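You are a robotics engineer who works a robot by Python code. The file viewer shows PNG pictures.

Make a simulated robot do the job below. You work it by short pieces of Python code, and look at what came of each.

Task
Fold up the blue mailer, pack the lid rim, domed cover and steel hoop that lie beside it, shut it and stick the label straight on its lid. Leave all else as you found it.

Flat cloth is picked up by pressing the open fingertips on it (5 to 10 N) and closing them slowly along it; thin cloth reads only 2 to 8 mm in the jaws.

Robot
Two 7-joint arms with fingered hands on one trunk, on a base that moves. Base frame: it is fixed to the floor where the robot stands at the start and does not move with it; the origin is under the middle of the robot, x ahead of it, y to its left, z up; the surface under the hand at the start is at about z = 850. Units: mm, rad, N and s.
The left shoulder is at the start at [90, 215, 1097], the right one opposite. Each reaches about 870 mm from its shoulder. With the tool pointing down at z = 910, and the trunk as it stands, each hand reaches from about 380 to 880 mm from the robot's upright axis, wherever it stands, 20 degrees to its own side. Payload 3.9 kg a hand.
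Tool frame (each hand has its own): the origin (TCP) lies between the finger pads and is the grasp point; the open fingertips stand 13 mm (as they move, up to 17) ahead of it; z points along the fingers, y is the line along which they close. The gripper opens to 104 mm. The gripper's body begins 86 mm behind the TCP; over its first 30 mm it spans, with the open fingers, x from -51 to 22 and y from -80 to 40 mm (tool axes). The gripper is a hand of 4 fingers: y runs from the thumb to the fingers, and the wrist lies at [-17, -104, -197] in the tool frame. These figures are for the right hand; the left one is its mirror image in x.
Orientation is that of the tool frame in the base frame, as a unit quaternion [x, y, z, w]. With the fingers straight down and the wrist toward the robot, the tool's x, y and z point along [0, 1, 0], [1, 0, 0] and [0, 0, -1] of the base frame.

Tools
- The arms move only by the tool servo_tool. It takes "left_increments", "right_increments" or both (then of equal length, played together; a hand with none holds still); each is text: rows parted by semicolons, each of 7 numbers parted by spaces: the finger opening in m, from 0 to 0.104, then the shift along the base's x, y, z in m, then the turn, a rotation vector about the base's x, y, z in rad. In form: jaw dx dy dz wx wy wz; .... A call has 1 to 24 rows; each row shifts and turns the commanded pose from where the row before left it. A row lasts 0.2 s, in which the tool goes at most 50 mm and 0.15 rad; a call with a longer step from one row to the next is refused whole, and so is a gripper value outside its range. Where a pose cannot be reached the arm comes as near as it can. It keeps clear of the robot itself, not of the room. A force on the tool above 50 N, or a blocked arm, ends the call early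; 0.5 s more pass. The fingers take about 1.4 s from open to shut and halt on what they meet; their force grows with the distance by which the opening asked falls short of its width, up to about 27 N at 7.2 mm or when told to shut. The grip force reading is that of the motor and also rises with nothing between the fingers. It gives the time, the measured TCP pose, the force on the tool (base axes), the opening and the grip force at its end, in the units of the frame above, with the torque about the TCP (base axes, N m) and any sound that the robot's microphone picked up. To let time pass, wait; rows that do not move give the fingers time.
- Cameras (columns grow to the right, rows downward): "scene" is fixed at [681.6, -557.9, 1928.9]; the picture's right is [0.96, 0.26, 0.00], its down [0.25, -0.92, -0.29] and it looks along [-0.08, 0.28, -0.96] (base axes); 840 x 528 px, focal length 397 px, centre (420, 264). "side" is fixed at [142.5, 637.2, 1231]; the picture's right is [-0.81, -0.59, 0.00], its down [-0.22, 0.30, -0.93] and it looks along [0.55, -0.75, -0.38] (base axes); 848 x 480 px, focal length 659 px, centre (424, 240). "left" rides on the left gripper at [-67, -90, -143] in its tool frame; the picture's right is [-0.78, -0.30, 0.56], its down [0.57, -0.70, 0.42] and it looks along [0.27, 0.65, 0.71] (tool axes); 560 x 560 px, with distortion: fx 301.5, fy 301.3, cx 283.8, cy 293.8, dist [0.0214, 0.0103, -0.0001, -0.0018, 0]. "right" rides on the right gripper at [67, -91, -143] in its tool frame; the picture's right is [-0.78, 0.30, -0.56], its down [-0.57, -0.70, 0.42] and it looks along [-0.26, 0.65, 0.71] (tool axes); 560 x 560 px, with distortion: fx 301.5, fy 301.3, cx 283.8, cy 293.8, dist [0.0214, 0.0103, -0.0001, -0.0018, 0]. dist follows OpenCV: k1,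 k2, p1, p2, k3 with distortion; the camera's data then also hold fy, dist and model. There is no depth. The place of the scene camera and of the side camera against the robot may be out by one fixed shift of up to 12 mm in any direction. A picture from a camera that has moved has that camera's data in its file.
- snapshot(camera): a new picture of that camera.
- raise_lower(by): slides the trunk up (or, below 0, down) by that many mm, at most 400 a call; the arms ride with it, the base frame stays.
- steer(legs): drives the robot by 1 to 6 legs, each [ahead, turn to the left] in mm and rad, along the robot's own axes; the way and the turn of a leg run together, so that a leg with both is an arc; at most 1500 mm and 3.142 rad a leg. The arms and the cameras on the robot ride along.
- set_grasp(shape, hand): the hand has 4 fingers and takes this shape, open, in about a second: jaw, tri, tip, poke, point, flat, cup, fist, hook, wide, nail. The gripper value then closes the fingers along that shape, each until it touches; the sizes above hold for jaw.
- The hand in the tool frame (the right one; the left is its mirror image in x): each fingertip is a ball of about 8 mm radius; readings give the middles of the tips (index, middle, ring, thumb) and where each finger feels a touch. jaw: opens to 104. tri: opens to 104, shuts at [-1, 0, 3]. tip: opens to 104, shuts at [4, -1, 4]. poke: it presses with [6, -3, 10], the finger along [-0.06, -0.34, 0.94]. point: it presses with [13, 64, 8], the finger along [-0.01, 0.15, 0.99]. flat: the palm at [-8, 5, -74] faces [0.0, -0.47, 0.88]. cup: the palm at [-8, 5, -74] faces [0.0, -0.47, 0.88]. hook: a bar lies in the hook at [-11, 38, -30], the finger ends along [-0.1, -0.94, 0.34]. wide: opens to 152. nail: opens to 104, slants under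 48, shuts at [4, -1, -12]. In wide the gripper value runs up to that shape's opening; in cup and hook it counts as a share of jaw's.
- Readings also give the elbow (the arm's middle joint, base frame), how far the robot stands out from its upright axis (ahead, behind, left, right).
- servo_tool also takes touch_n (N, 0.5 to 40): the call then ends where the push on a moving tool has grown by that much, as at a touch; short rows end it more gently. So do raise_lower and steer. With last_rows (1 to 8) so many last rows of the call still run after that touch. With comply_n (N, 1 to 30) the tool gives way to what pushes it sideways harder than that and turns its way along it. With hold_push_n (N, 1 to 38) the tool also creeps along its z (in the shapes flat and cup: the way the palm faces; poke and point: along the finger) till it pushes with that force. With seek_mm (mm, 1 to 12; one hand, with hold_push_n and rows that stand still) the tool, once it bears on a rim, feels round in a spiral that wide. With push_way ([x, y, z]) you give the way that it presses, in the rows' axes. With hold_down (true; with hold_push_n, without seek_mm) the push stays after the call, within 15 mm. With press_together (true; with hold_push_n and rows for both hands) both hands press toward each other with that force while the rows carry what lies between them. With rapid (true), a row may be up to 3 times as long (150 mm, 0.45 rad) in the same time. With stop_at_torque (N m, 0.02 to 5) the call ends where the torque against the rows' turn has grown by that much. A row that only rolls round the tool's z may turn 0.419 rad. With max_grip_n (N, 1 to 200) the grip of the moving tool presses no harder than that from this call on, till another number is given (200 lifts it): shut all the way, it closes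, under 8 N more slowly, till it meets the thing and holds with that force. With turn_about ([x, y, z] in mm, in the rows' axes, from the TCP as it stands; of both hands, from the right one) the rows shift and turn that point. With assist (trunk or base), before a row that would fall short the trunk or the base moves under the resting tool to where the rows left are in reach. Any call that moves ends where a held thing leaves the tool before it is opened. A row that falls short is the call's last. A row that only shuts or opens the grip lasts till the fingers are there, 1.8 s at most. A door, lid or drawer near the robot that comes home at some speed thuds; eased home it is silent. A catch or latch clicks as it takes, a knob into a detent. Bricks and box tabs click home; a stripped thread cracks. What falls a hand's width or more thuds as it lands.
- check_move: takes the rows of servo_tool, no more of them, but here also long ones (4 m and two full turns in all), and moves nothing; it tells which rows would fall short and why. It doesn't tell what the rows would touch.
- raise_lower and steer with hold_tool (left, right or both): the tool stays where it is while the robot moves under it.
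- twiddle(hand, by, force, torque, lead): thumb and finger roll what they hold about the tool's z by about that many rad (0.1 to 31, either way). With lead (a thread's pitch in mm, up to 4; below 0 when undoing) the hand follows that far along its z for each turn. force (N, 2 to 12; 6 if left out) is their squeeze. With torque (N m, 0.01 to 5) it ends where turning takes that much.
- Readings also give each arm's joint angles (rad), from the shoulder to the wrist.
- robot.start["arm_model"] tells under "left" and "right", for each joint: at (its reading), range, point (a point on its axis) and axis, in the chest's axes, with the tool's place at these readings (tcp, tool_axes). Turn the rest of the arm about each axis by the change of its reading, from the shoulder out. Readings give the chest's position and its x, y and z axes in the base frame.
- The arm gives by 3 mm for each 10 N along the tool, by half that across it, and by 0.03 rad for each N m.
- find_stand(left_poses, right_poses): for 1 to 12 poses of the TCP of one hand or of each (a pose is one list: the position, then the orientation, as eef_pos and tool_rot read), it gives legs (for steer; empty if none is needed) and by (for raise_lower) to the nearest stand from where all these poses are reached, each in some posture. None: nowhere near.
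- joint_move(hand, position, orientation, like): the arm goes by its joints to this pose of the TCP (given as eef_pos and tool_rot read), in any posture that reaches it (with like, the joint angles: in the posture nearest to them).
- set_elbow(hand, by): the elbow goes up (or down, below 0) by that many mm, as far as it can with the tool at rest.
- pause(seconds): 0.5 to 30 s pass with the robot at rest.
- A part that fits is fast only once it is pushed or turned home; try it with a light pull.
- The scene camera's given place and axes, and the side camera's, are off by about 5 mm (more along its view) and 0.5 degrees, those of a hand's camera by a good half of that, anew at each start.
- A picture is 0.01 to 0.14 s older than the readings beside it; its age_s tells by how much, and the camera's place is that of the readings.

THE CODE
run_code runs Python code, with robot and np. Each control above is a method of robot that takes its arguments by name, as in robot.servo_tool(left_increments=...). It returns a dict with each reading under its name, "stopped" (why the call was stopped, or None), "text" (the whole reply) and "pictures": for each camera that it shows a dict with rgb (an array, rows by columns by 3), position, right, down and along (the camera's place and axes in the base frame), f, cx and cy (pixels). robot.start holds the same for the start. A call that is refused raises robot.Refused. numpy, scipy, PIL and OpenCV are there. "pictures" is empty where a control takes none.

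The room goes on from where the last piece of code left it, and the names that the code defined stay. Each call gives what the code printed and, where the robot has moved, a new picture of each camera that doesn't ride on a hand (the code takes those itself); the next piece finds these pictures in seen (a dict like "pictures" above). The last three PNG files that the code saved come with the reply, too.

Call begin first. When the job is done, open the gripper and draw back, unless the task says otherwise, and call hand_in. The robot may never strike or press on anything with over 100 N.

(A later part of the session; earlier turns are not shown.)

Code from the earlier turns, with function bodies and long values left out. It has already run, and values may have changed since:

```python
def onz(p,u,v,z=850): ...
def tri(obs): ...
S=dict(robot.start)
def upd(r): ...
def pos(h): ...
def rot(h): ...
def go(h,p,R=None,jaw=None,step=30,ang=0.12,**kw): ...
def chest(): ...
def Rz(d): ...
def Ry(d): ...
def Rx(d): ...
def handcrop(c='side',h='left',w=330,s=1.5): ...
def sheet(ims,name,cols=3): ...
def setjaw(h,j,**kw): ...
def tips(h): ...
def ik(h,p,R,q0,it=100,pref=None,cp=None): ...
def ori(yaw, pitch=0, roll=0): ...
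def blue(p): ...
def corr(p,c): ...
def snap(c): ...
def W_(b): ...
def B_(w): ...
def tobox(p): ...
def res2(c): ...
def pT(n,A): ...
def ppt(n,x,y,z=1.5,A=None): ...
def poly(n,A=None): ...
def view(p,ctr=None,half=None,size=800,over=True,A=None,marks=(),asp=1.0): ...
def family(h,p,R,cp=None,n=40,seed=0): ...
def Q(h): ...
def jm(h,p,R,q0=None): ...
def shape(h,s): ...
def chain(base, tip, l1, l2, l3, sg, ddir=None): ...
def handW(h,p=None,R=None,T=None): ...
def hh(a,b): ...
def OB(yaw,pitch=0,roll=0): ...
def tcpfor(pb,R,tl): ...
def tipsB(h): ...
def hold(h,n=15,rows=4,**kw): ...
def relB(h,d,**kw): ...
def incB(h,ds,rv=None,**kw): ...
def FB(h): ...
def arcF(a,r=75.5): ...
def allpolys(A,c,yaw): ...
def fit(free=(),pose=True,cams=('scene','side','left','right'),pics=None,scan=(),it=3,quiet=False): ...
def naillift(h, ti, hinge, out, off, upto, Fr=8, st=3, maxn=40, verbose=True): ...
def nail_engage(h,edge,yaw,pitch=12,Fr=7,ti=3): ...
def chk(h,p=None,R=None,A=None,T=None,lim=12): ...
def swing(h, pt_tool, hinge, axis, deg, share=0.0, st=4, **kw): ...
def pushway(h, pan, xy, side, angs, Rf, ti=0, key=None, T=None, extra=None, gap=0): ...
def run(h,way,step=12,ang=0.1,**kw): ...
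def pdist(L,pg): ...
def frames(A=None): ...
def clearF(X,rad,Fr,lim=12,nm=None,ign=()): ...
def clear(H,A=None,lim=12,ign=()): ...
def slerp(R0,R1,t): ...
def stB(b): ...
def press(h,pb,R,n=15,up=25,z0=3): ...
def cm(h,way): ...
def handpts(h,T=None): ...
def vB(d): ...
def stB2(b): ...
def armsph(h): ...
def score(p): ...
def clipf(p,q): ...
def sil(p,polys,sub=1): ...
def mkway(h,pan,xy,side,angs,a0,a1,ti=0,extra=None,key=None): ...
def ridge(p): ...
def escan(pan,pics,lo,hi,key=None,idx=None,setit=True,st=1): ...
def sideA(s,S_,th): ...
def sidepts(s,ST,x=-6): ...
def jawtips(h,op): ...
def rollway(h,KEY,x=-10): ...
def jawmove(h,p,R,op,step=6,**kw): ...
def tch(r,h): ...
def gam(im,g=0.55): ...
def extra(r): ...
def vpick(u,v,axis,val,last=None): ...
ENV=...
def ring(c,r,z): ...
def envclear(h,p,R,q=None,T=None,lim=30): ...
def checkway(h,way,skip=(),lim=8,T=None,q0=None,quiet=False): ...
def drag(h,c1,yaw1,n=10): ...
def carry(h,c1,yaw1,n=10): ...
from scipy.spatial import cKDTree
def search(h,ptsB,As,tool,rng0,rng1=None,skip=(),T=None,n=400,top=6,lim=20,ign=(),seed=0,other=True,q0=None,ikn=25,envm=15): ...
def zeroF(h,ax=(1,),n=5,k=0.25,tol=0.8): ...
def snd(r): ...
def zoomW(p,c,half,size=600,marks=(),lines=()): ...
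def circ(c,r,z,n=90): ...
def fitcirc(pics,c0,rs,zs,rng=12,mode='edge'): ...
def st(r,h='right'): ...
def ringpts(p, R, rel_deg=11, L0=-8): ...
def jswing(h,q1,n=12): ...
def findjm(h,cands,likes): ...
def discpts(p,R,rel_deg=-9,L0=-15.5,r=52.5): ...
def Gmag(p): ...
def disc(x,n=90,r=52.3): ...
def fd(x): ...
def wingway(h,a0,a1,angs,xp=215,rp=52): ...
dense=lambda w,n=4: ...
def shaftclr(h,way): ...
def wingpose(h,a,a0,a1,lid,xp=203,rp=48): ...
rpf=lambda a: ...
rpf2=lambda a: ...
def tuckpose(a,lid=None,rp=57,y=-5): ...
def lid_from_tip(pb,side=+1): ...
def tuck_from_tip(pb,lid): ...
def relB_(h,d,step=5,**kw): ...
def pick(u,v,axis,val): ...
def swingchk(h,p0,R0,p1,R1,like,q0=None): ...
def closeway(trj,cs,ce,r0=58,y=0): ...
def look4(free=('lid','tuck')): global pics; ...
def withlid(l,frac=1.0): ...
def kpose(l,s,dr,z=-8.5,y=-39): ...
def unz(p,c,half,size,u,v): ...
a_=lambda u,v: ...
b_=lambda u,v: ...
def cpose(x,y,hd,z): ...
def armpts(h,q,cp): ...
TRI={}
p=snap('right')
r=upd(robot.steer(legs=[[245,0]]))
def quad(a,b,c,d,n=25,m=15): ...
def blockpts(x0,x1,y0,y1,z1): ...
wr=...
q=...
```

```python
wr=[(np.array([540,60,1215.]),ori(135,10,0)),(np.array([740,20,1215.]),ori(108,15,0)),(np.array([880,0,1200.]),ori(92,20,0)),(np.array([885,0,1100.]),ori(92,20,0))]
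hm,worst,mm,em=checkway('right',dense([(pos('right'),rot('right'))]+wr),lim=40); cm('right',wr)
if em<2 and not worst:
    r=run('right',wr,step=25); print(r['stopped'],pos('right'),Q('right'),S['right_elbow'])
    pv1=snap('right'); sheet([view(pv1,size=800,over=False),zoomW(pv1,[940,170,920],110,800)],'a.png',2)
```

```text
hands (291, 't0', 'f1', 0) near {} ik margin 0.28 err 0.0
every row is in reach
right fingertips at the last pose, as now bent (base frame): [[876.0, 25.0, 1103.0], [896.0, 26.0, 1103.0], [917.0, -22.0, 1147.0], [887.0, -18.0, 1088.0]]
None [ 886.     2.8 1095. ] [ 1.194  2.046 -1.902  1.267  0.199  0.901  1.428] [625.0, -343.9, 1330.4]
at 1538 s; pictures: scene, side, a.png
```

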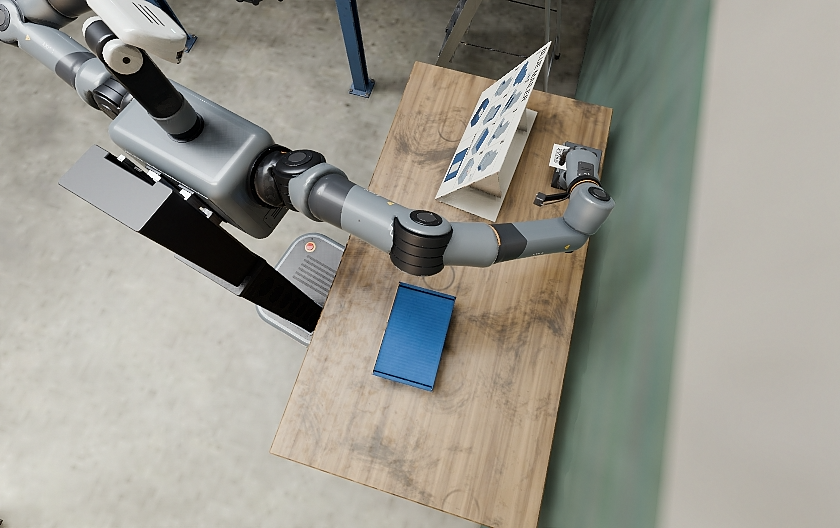

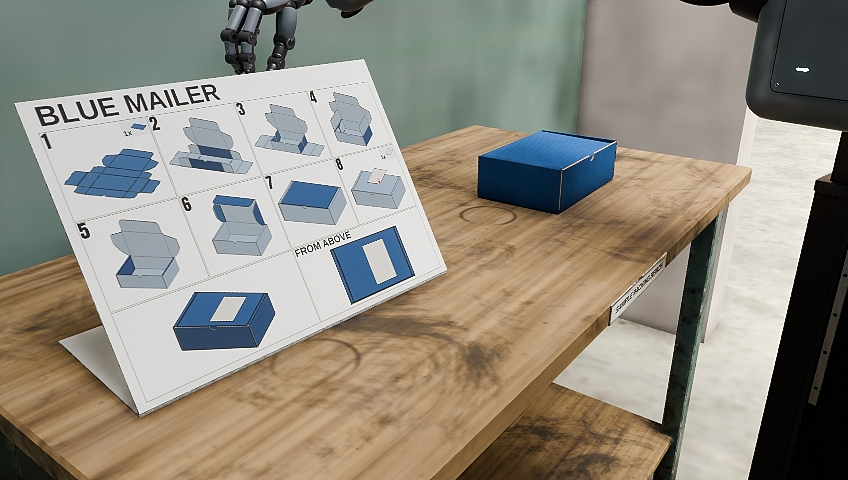

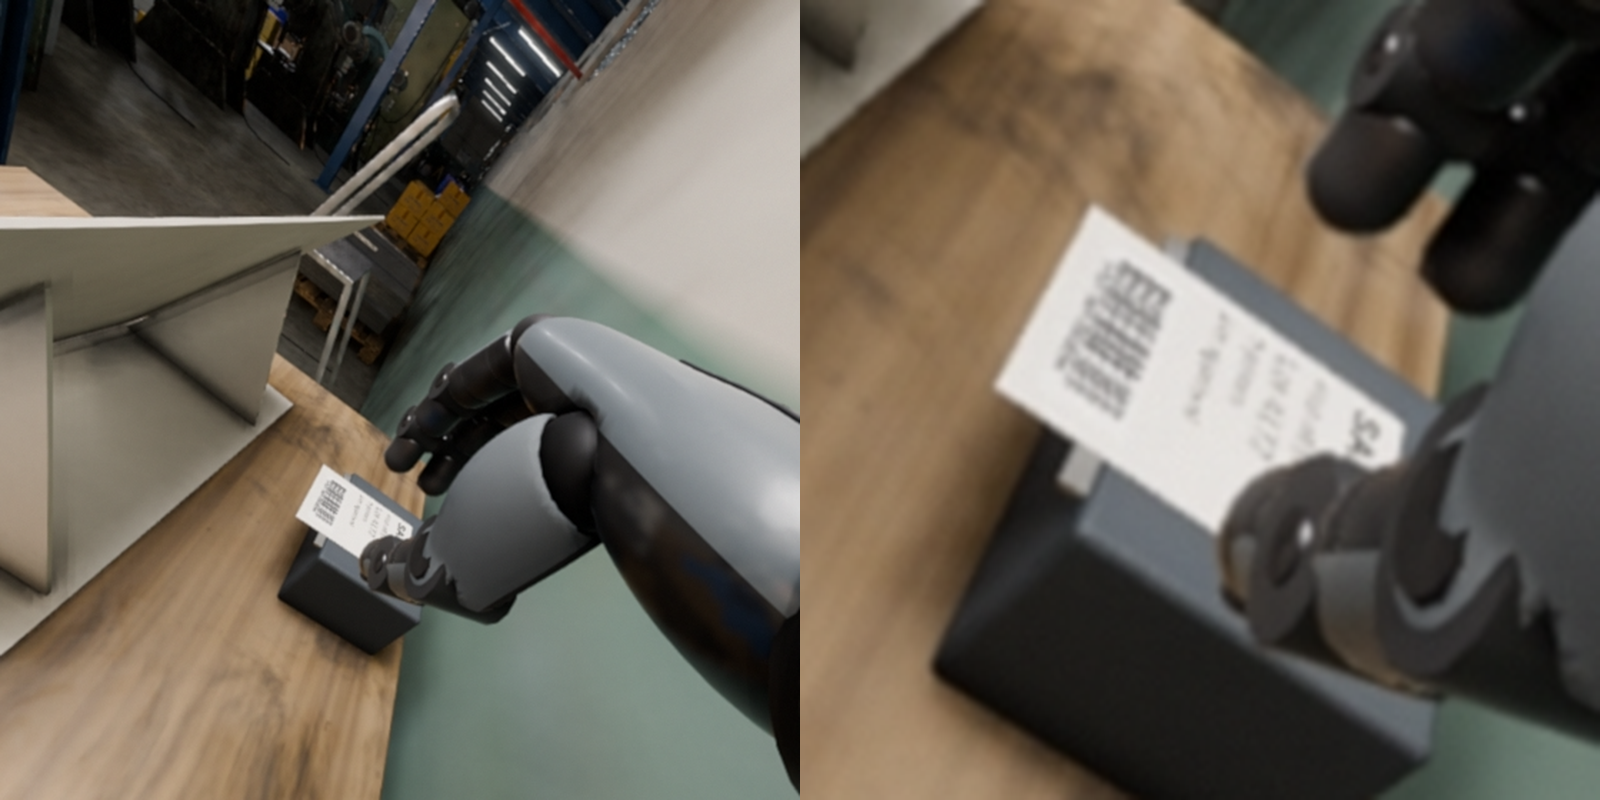

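```python
r=upd(robot.raise_lower(by=-70,hold_tool='right')); print(r['stopped'],chest()[0],pos('right'),S['right_elbow'])
VW=[(np.array([915,150,1020.]),ori(92,0,0)),(np.array([915,60,1020.]),ori(100,5,0)),(np.array([895,70,970.]),ori(92,35,0))]
hm,worst,mm,em=checkway('right',dense([(pos('right'),rot('right'))]+VW),lim=40); cm('right',VW)
```

```text
None [ 129.6 -284.1 1163.9] [ 885.4    3.4 1097.7] [619.5, -355.2, 1264.0]
hands (717, 't0', 'cam', 3) near {'card': (13, 'arm', 3), 'back': (14, 'arm', 3)} ik margin 0.00 err 94.3
right hand would fall short: row 1 (row 1: the arm is stretched; short by 14.0 mm and 0.035 rad; another posture of the arm reaches the last pose; with assist the robot looks for a place from which the rows are in reach)
right fingertips at the last pose, as now bent (base frame): [[885.0, 91.0, 980.0], [905.0, 91.0, 980.0], [926.0, 34.0, 1010.0], [896.0, 53.0, 954.0]]
at 1540 s; pictures: scene, side
```

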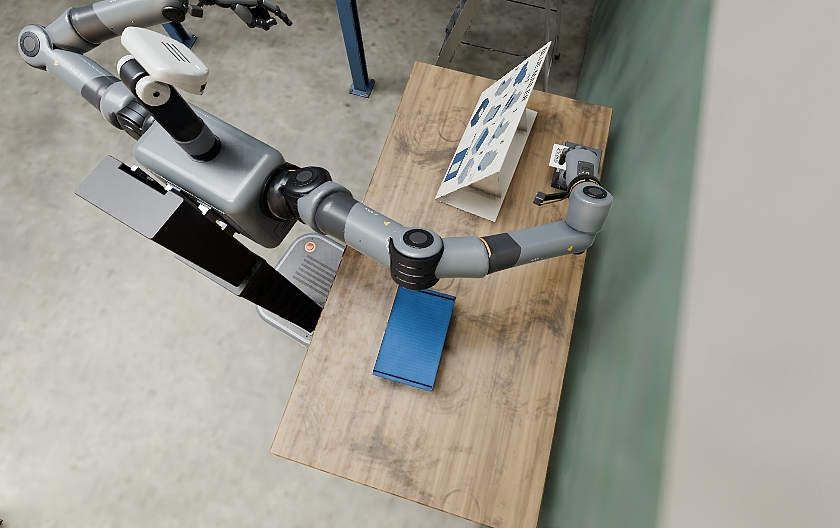

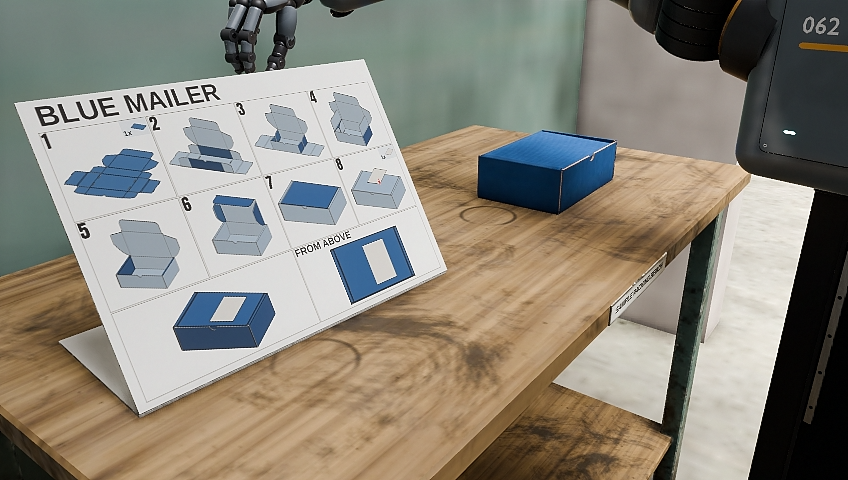

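```python
VW=[(np.array([910,10,985.]),ori(92,0,0)),(np.array([905,80,975.]),ori(92,30,0))]
hm,worst,mm,em=checkway('right',dense([(pos('right'),rot('right'))]+VW),lim=45); cm('right',VW)
PV=[pv1]
if em<2 and all(v[0]>25 for v in worst.values()):
    for w in VW:
        r=run('right',[w],step=20); r=upd(robot.pause(seconds=0.5)); print(r['stopped'],pos('right'),Q('right'),S['right_elbow']); PV.append(snap('right'))
    sheet([zoomW(p,[935,170,920],90,800) for p in PV[1:]],'a.png',2)
```

```text
hands (753, 't0', 'cam', 7) near {} ik margin 0.47 err 0.0
every row is in reach
right fingertips at the last pose, as now bent (base frame): [[895.0, 102.0, 983.0], [915.0, 102.0, 983.0], [936.0, 48.0, 1018.0], [906.0, 62.0, 961.0]]
None [909.6   8.5 985.1] [ 1.175  1.812 -1.836  0.925 -0.243  1.023  1.763] [648.9, -283.9, 1236.2]
None [905.8  82.6 974.7] [ 0.915  1.756 -1.749  1.11   0.654  0.874  1.114] [651.9, -283.4, 1215.7]
at 1544 s; pictures: scene, side, a.png
```

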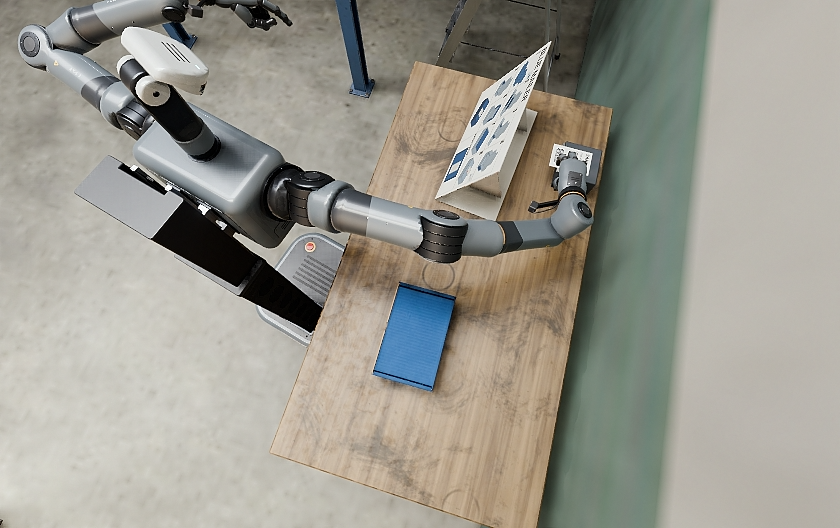

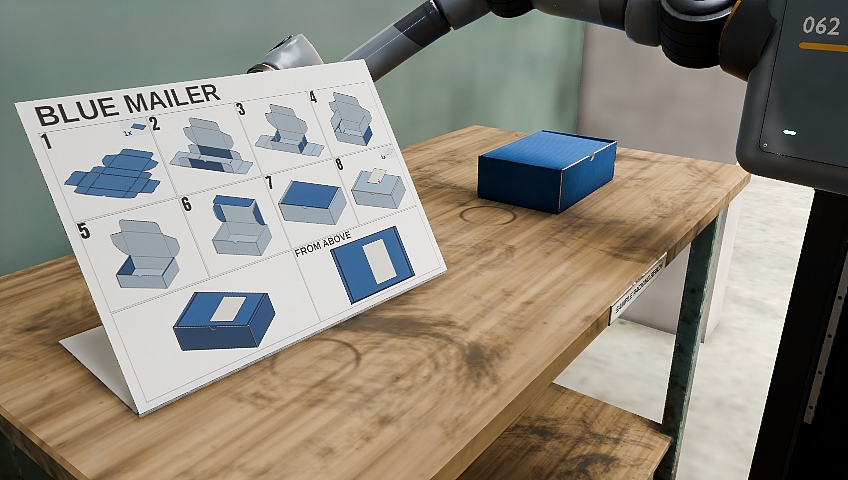

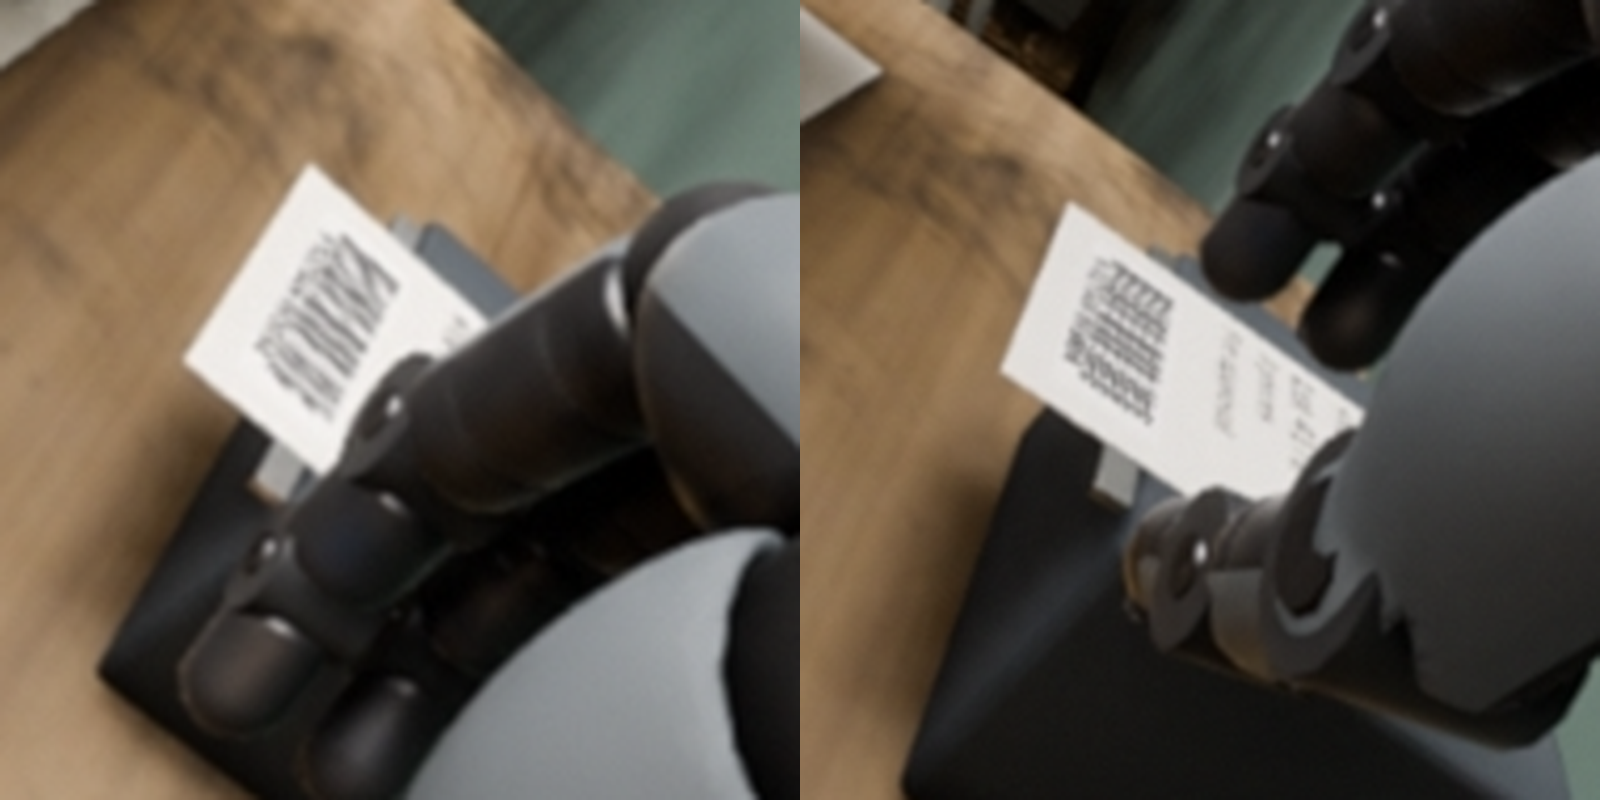

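```python
z0=lambda u,v: unz(PV[0],[940,170,920],110,800,u,v); z1=lambda u,v: unz(PV[1],[935,170,920],90,800,u,v); z2=lambda u,v: unz(PV[2],[935,170,920],90,800,u,v)
for n,a,b,c in [('NL',(293,203),(310,162),(271,201)),('NR',(196,385),(183,358),(200,371)),('bar',(257,482),(250,486),(292,487)),('foot',(134,665),(98,672),(103,785))]:
    X,e=tri([z0(*a),z1(*b),z2(*c)]); print(n,X.round(1),e)
print([np.round(onz(*f(*q),850),1) for f,q in [(z0,(134,665)),(z1,(98,672)),(z2,(103,785))]])
for z in (918,922,926):
    print(z,[np.round(onz(*f(*q),z),1) for f,q in [(z0,(196,385)),(z1,(183,358)),(z2,(200,371)),(z0,(604,425)),(z0,(418,532))]])
```

```text
NL [886.8 206.6 925.9] [array([0.7, 0.4]), array([-0.1,  0.1]), array([-0.8, -0.6])]
NR [885.2 131.8 923.7] [array([0.6, 0.3]), array([-0.1,  0.3]), array([-0.8, -0.7])]
bar [908.6 115.2 924.8] [array([0.6, 0.6]), array([-0.4, -0.4]), array([-0.4, -0.4])]
foot [919.5 111.8 848.7] [array([0.4, 0.7]), array([-0.1, -0.1]), array([-0.7, -1. ])]
[array([918.2, 111.5, 850. ]), array([919.2, 110.9, 850. ]), array([919.8, 110.1, 850. ])]
918 [array([885.6, 137.1, 918. ]), array([886.3, 138.2, 918. ]), array([887.9, 140.6, 918. ]), array([1005.8,  212.4,  918. ]), array([954.5, 135.5, 918. ])]
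922 [array([884.8, 133.3, 922. ]), array([885.6, 134. , 922. ]), array([886.6, 134.3, 922. ]), array([1003.2,  207.5,  922. ]), array([952.6, 131.7, 922. ])]
926 [array([883.9, 129.5, 926. ]), array([884.8, 129.9, 926. ]), array([885.3, 128.1, 926. ]), array([1000.7,  202.6,  926. ]), array([950.8, 127.9, 926. ])]
at 1544 s; pictures: none, as the robot has not moved
```

```python
ENV['disp']=np.vstack([blockpts(918,1027,111,228,923),quad((909,115,923),(918,115,923),(918,225,923),(909,225,923),4,25)])
r=upd(robot.raise_lower(by=-50,hold_tool='right')); print(r['stopped'],chest()[0],pos('right'),S['right_elbow'])
RP=ori(91,61,0)
AP=[(np.array([899,80,950.]),ori(91,50,0)),(np.array([899,92,924.5]),RP),(np.array([899,145,924.5]),RP)]
checkway('right',dense([(pos('right'),rot('right'))]+AP),lim=60); cm('right',AP)
q=Q('right')
for w in AP:
    q,e,m,el=ik('right',w[0],w[1],q,50); X,rad,nm=handW('right',w[0],w[1]); print(q.round(2),round(e),el.round(),'zmin',round((X[:,2]-rad).min()),nm[(X[:,2]-rad).argmin()])
X,rad,nm=handW('right',AP[-1][0],RP,TRI[0]); D=cKDTree(ENV['disp']).query(X)[0]-rad
for n in np.unique(nm): print(n,round(D[nm==n].min(),1),end='; ')
```

```text
None [ 128.4 -283.3 1112.4] [906.   82.4 974.8] [647.1, -294.3, 1183.1]
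hands (745, 't0', 'cam', 11) near {'disp': (2, 'th', 11), 'table': (26, 'arm', 7)} ik margin 0.76 err 0.0
every row is in reach
right fingertips at the last pose, as now bent (base frame): [[889.0, 159.0, 942.0], [909.0, 159.0, 942.0], [929.0, 94.0, 944.0], [898.0, 136.0, 903.0]]
[ 0.49  1.76 -1.33  1.22  1.04  1.02  0.79] 0 [ 649. -301. 1152.] zmin 921 t3
[ 0.31  1.55 -1.09  1.06  1.07  1.13  0.71] 0 [ 652. -290. 1091.] zmin 866 wrist
[ 0.4   1.4  -1.    0.9   0.89  1.03  0.79] 0 [ 648. -260. 1058.] zmin 866 wrist
cam 136.9; f0 14.6; f1 8.1; f2 8.3; palm 57.4; t0 9.3; t1 -5.0; t2 9.3; t3 1.4; th -0.1; wrist 87.8;
at 1546 s; pictures: scene, side
```

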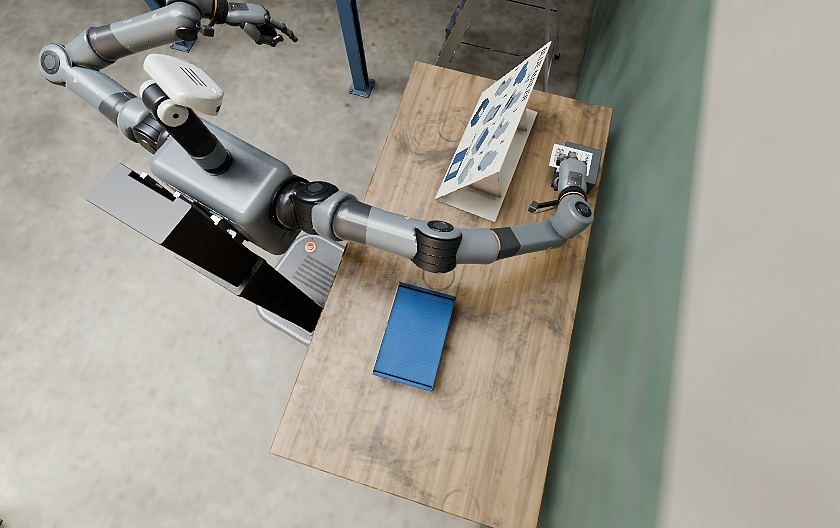

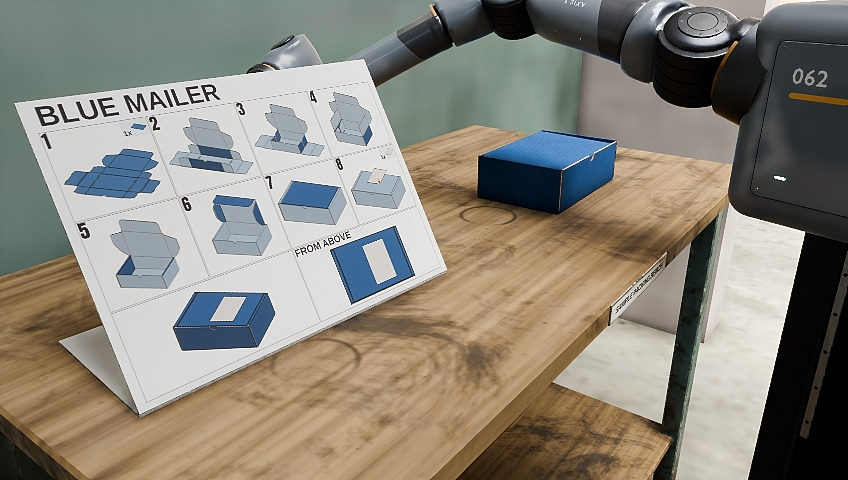

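```python
RP=ori(87,60,0); PG_=np.array([897.,146,925.5]); hd=np.array([np.cos(np.radians(87)),np.sin(np.radians(87)),0])
AP=[(np.array([895,80,950.]),ori(88,50,0)),(PG_-hd*48,RP),(PG_,RP)]
checkway('right',dense([(pos('right'),rot('right'))]+AP),lim=60); cm('right',AP)
r=run('right',AP[:2],step=10,ang=0.06,touch_n=4); r=upd(robot.pause(seconds=0.5)); print(r['stopped'],pos('right'),S['right_wrist_force'],S['right_elbow'],tips('right'))
p=snap('right'); LAB0=np.array([[885.2,131.8,924.5],[886.8,206.6,925],[1001.5,204,925],[1000,129.3,924.5]])
ln=np.vstack([np.linspace(LAB0[i],LAB0[(i+1)%4],30) for i in range(4)])
sheet([view(p,size=800,over=False),zoomW(p,[900,140,922],60,800,lines=[ln])],'a.png',2); PV.append(p)
```

```text
hands (730, 't0', 'cam', 11) near {'disp': (4, 'th', 11), 'table': (20.7, 'wrist', 7), 'back': (20, 'cam', 11)} ik margin 0.74 err 0.0
every row is in reach
right fingertips at the last pose, as now bent (base frame): [[888.0, 161.0, 943.0], [908.0, 160.0, 943.0], [923.0, 94.0, 946.0], [895.0, 136.0, 904.0]]
None [895.2  97.2 925.4] [-0.3, 0.0, 0.1] [654.7, -271.5, 1143.6] [[886.99429382 112.53944579 943.57409665]
 [906.07391422 111.67277492 943.24703829]
 [922.57181756  45.90409035 946.19310599]
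 [895.59688553  88.21184756 903.17826295]]
at 1549 s; pictures: scene, side, a.png
```

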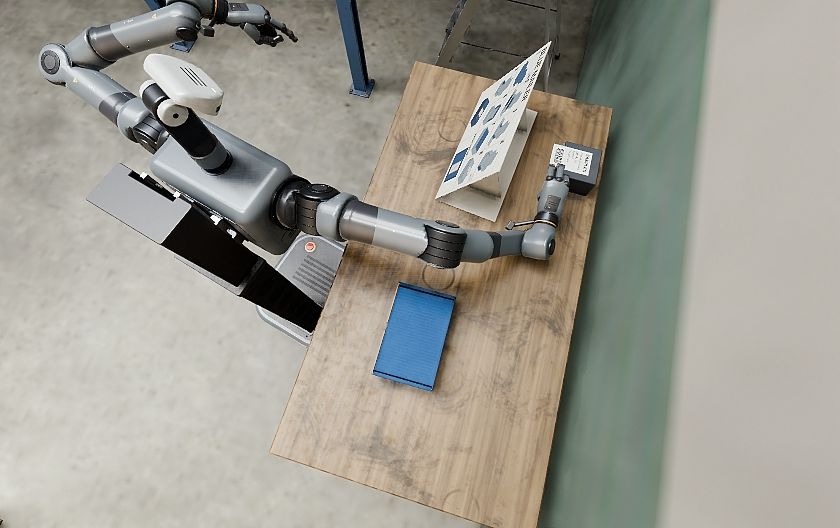

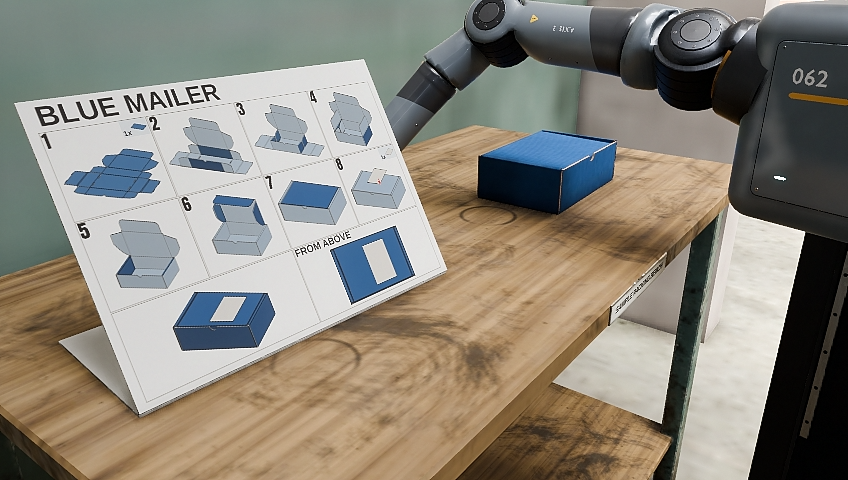

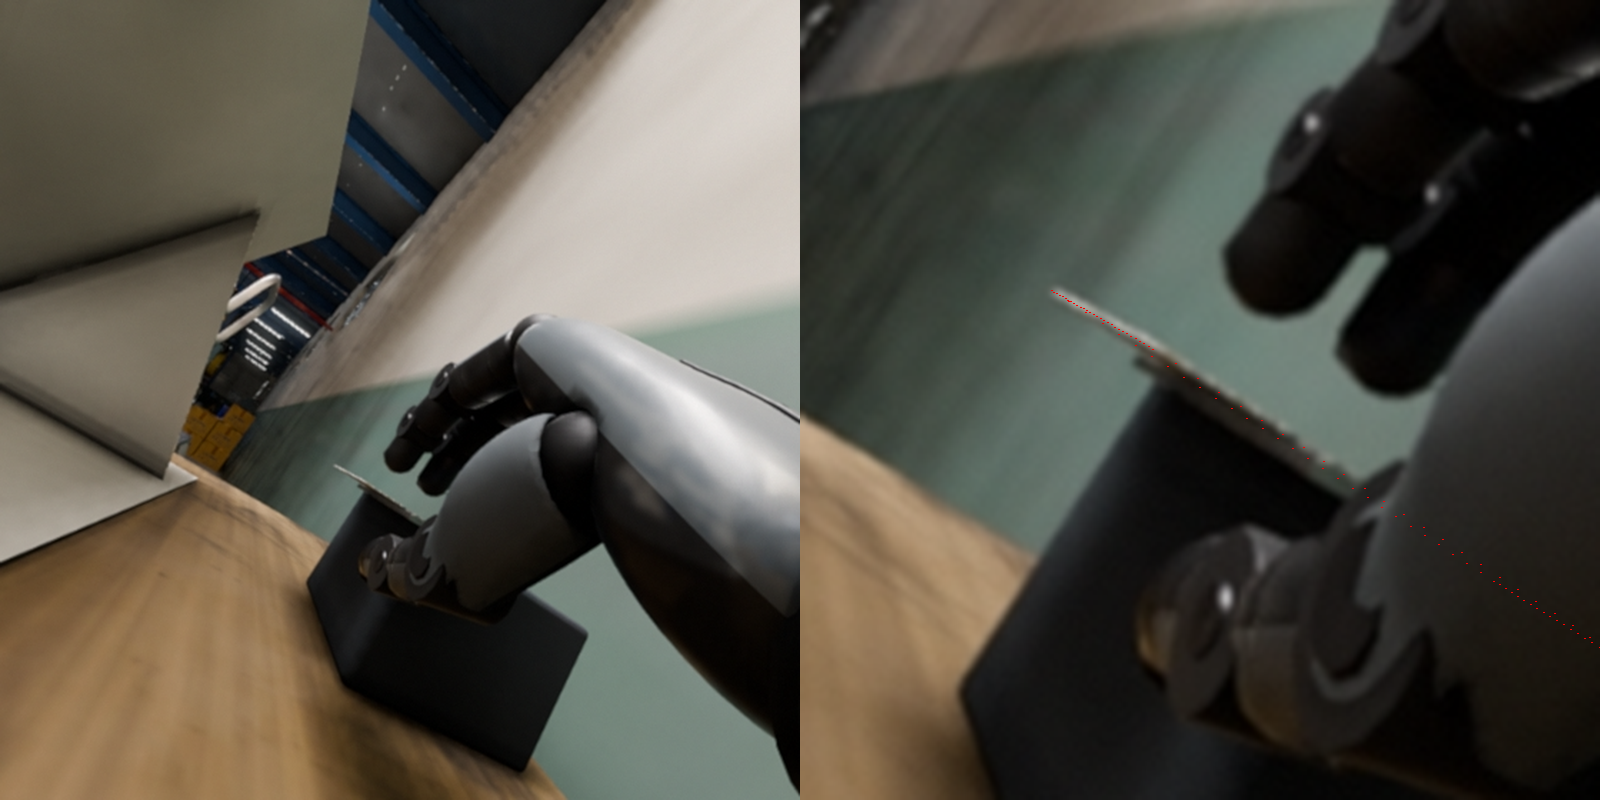

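```python
r=run('right',AP[2:],step=5,touch_n=2.5); r=upd(robot.pause(seconds=0.5)); print(r['stopped'],pos('right'),S['right_wrist_force'],r.get('right_touch'),tips('right'))
r=setjaw('right',0.014); print(r.get('right_touch'),tips('right'),S['right_wrist_force'])
p=snap('right'); psn=snap('scene')
sheet([zoomW(p,[900,150,922],60,800,lines=[ln]),zoomW(psn,[920,140,922],110,800)],'a.png',2)
```

```text
None [895.8 146.6 925.4] [0.0, -0.1, -0.2] None [[887.53979992 161.77192112 943.68966659]
 [906.61830426 160.85172418 943.45748185]
 [922.90698235  95.00668552 945.80052472]
 [896.29232977 137.84489589 903.08731833]]
None [[888.16742022 158.03799406 936.28695596]
 [907.32985037 156.82770711 936.56349928]
 [922.7370722   95.46209915 945.24276623]
 [894.81318511 140.46673194 912.04021275]] [1.7, 0.3, -0.3]
at 1553 s; pictures: scene, side, a.png
```

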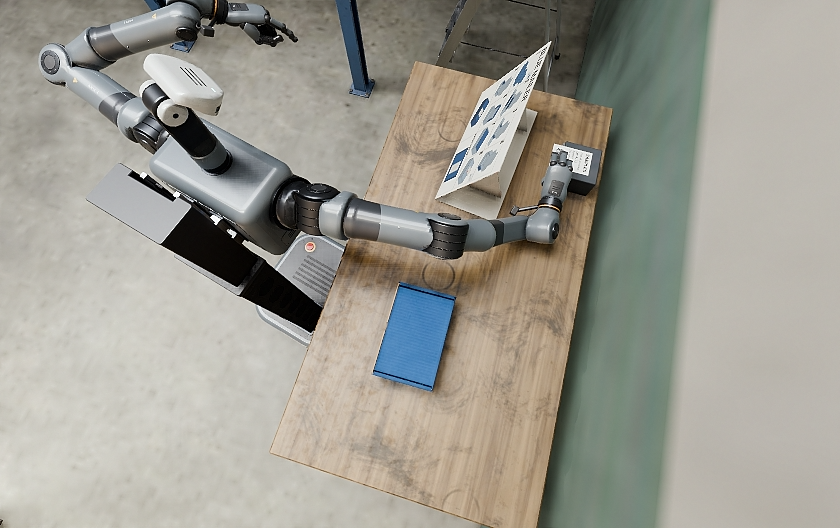

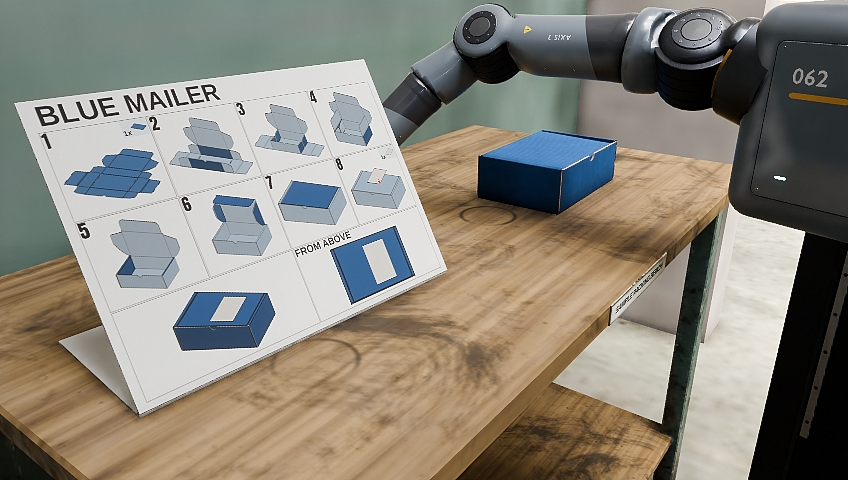

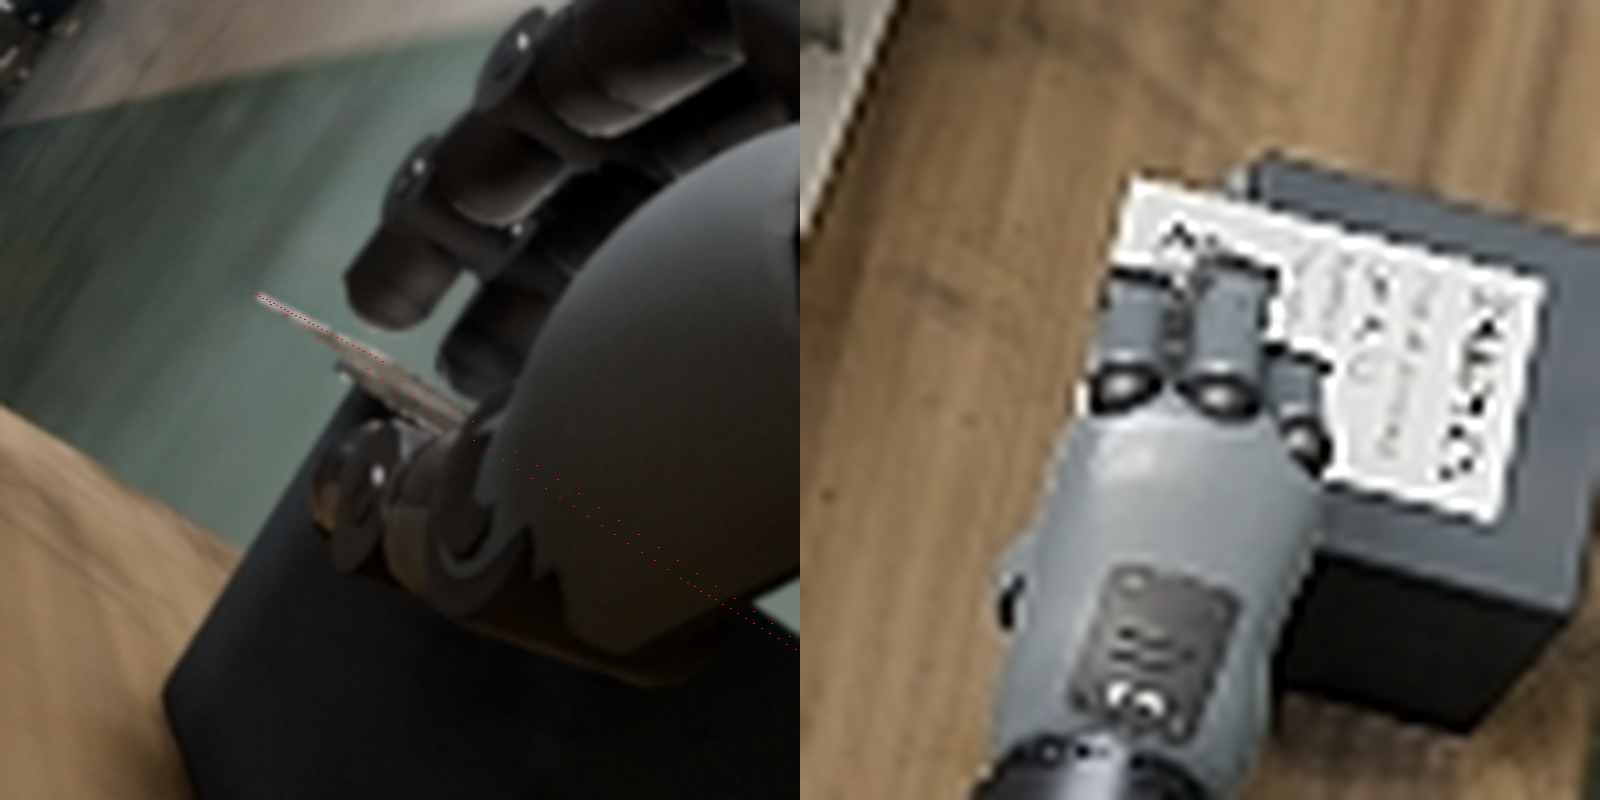

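```python
r=go('right',pos('right')+[2.5,2.5,0],rot('right'),step=1.5,touch_n=2.5); print(r['stopped'],r.get('right_touch'),tips('right'),S['right_wrist_force'])
r=setjaw('right',0.0,max_grip_n=7); r=upd(robot.pause(seconds=1)); print(r['stopped'],r.get('right_touch'),S['right_fingertips'],tips('right'),S['right_wrist_force'],S['right_wrist_torque'],S['right_grip_width'],S['right_finger_force'],snd(r))
p=snap('right'); psn=snap('scene')
sheet([zoomW(p,[900,150,922],60,800,lines=[ln]),zoomW(psn,[920,140,922],110,800)],'a.png',2)
```

```text
None None [[889.86742022 158.63799406 936.08695596]
 [909.02985037 157.42770711 936.36349928]
 [924.4370722   96.06209915 945.04276623]
 [898.01955093 141.10008542 910.62788046]] [0.3, 0.5, -0.4]
None [[6.9, 3.3, 5.9], [-10.8, 5.8, 11.4], None, [1.5, -10.8, -17.2]] [[6.4, 7.7, 3.2], [-10.6, 9.3, 4.3], [-30.1, -5.1, -64.0], [0.0, -8.1, 2.2]] [[891.22153609 157.08233413 930.91622454]
 [908.28442676 157.94954801 931.85201407]
 [924.23937109  90.43987726 952.83734482]
 [897.23277332 148.1519653  917.66052616]] [0.3, -0.3, 2.2] [0.13, -0.05, -0.03] 4.8 6.7 []
at 1556 s; pictures: scene, side, a.png
```

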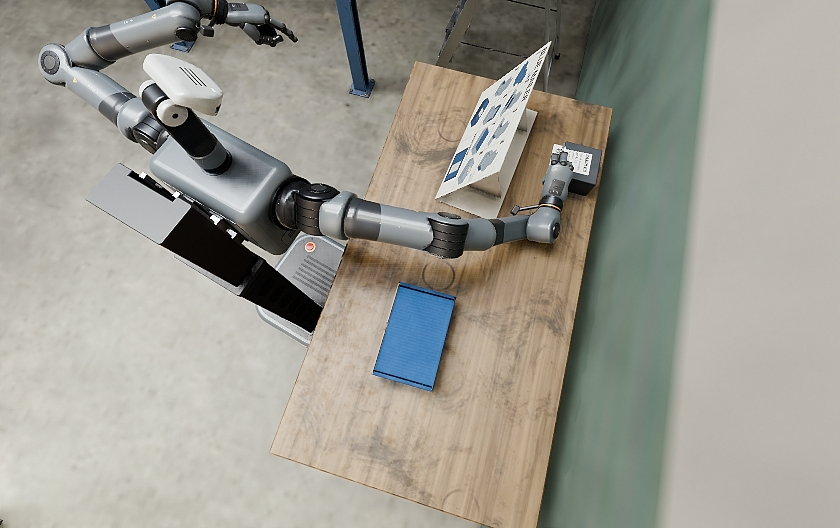

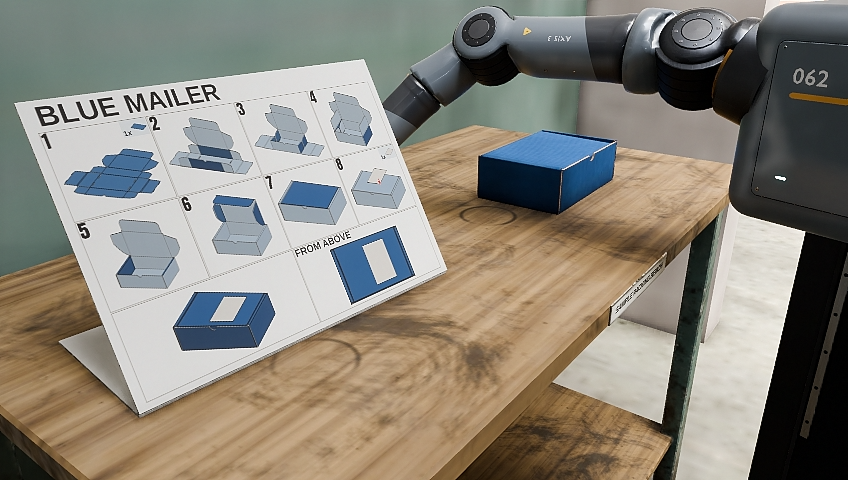

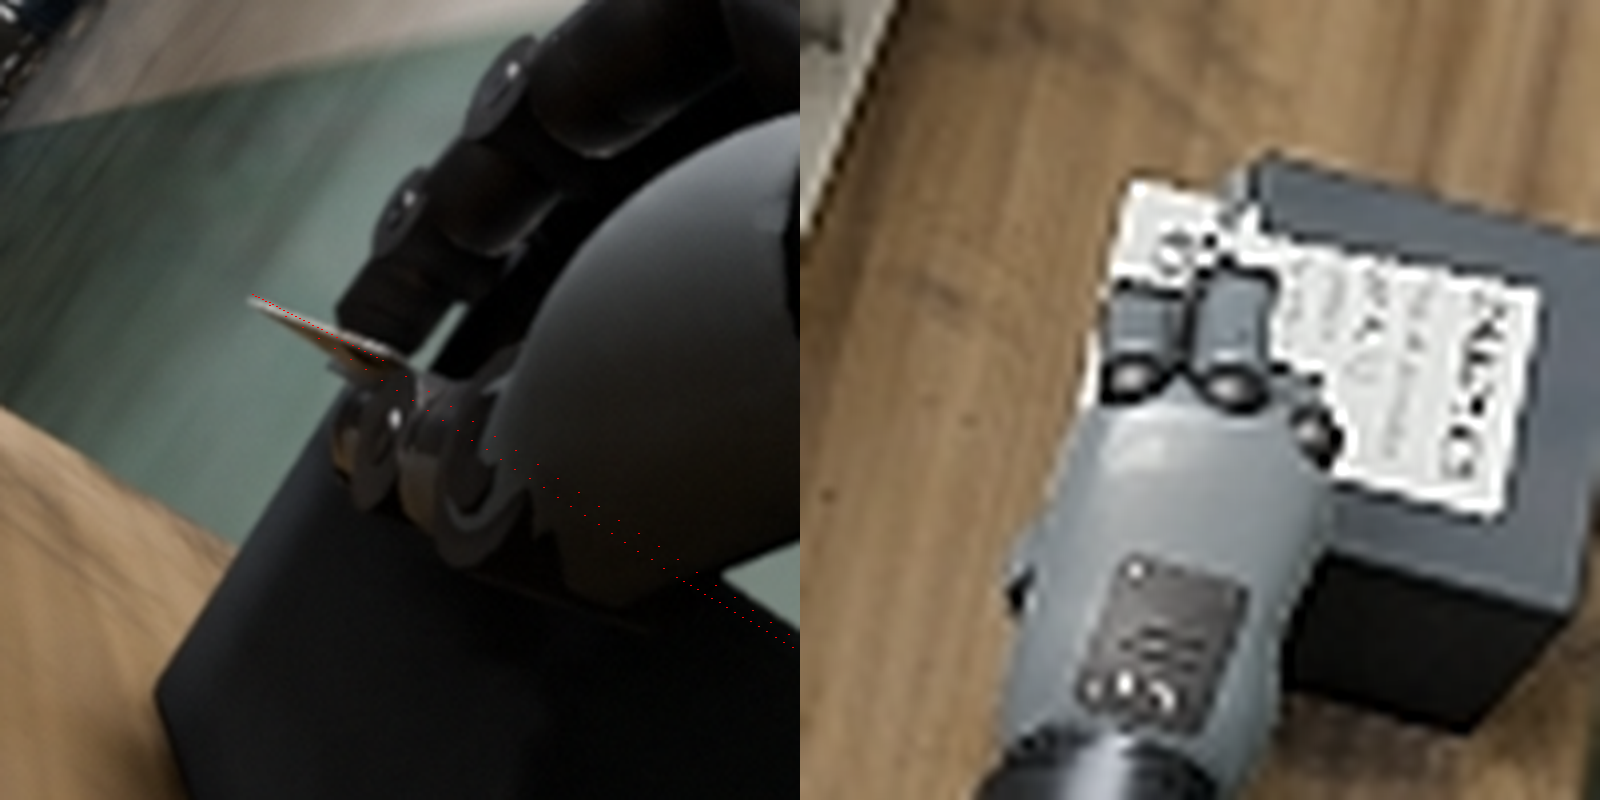

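```python
ims=[]
for i in range(4):
    r=go('right',pos('right')+[0,0,3],rot('right'),step=1.5); r2=upd(robot.pause(seconds=0.5)); print(r['stopped'],pos('right'),r2.get('right_touch'),S['right_wrist_force'],S['right_wrist_torque'],S['right_grip_width'],S['right_finger_force'],snd(r))
    if r['stopped'] or np.linalg.norm(S['right_wrist_force'])>6: break
p=snap('right'); psn=snap('scene')
sheet([zoomW(p,[900,150,930],60,800,lines=[ln]),zoomW(psn,[920,140,922],110,800)],'a.png',2)
```

```text
None [896.6 150.1 928.9] [[7.1, 2.8, 5.7], [-10.9, 3.9, 9.0], None, [1.6, -9.5, -17.2]] [-0.6, -0.2, 2.8] [0.11, -0.05, -0.05] 3.9 7.1 []
None [897.6 149.4 932. ] [[7.6, 2.2, 5.4], [-10.8, 3.3, 7.2], None, [1.5, -8.1, -17.8]] [-1.5, 0.6, 1.1] [0.09, -0.03, -0.02] 3.7 6.6 []
None [897.6 150.4 933.8] [[7.6, 1.4, 5.7], [-11.0, 1.7, 5.2], None, [0.1, -0.6, -1.3]] [0.6, 1.0, 0.7] [0.05, -0.02, 0.05] 3.7 7.1 []
None [897.4 149.9 937.1] [[6.5, 1.3, 5.1], [-10.9, 1.3, 4.5], None, [-0.4, -0.9, 0.3]] [-0.4, 1.2, 0.2] [0.05, -0.04, 0.02] 3.6 7.0 []
at 1561 s; pictures: scene, side, a.png
```

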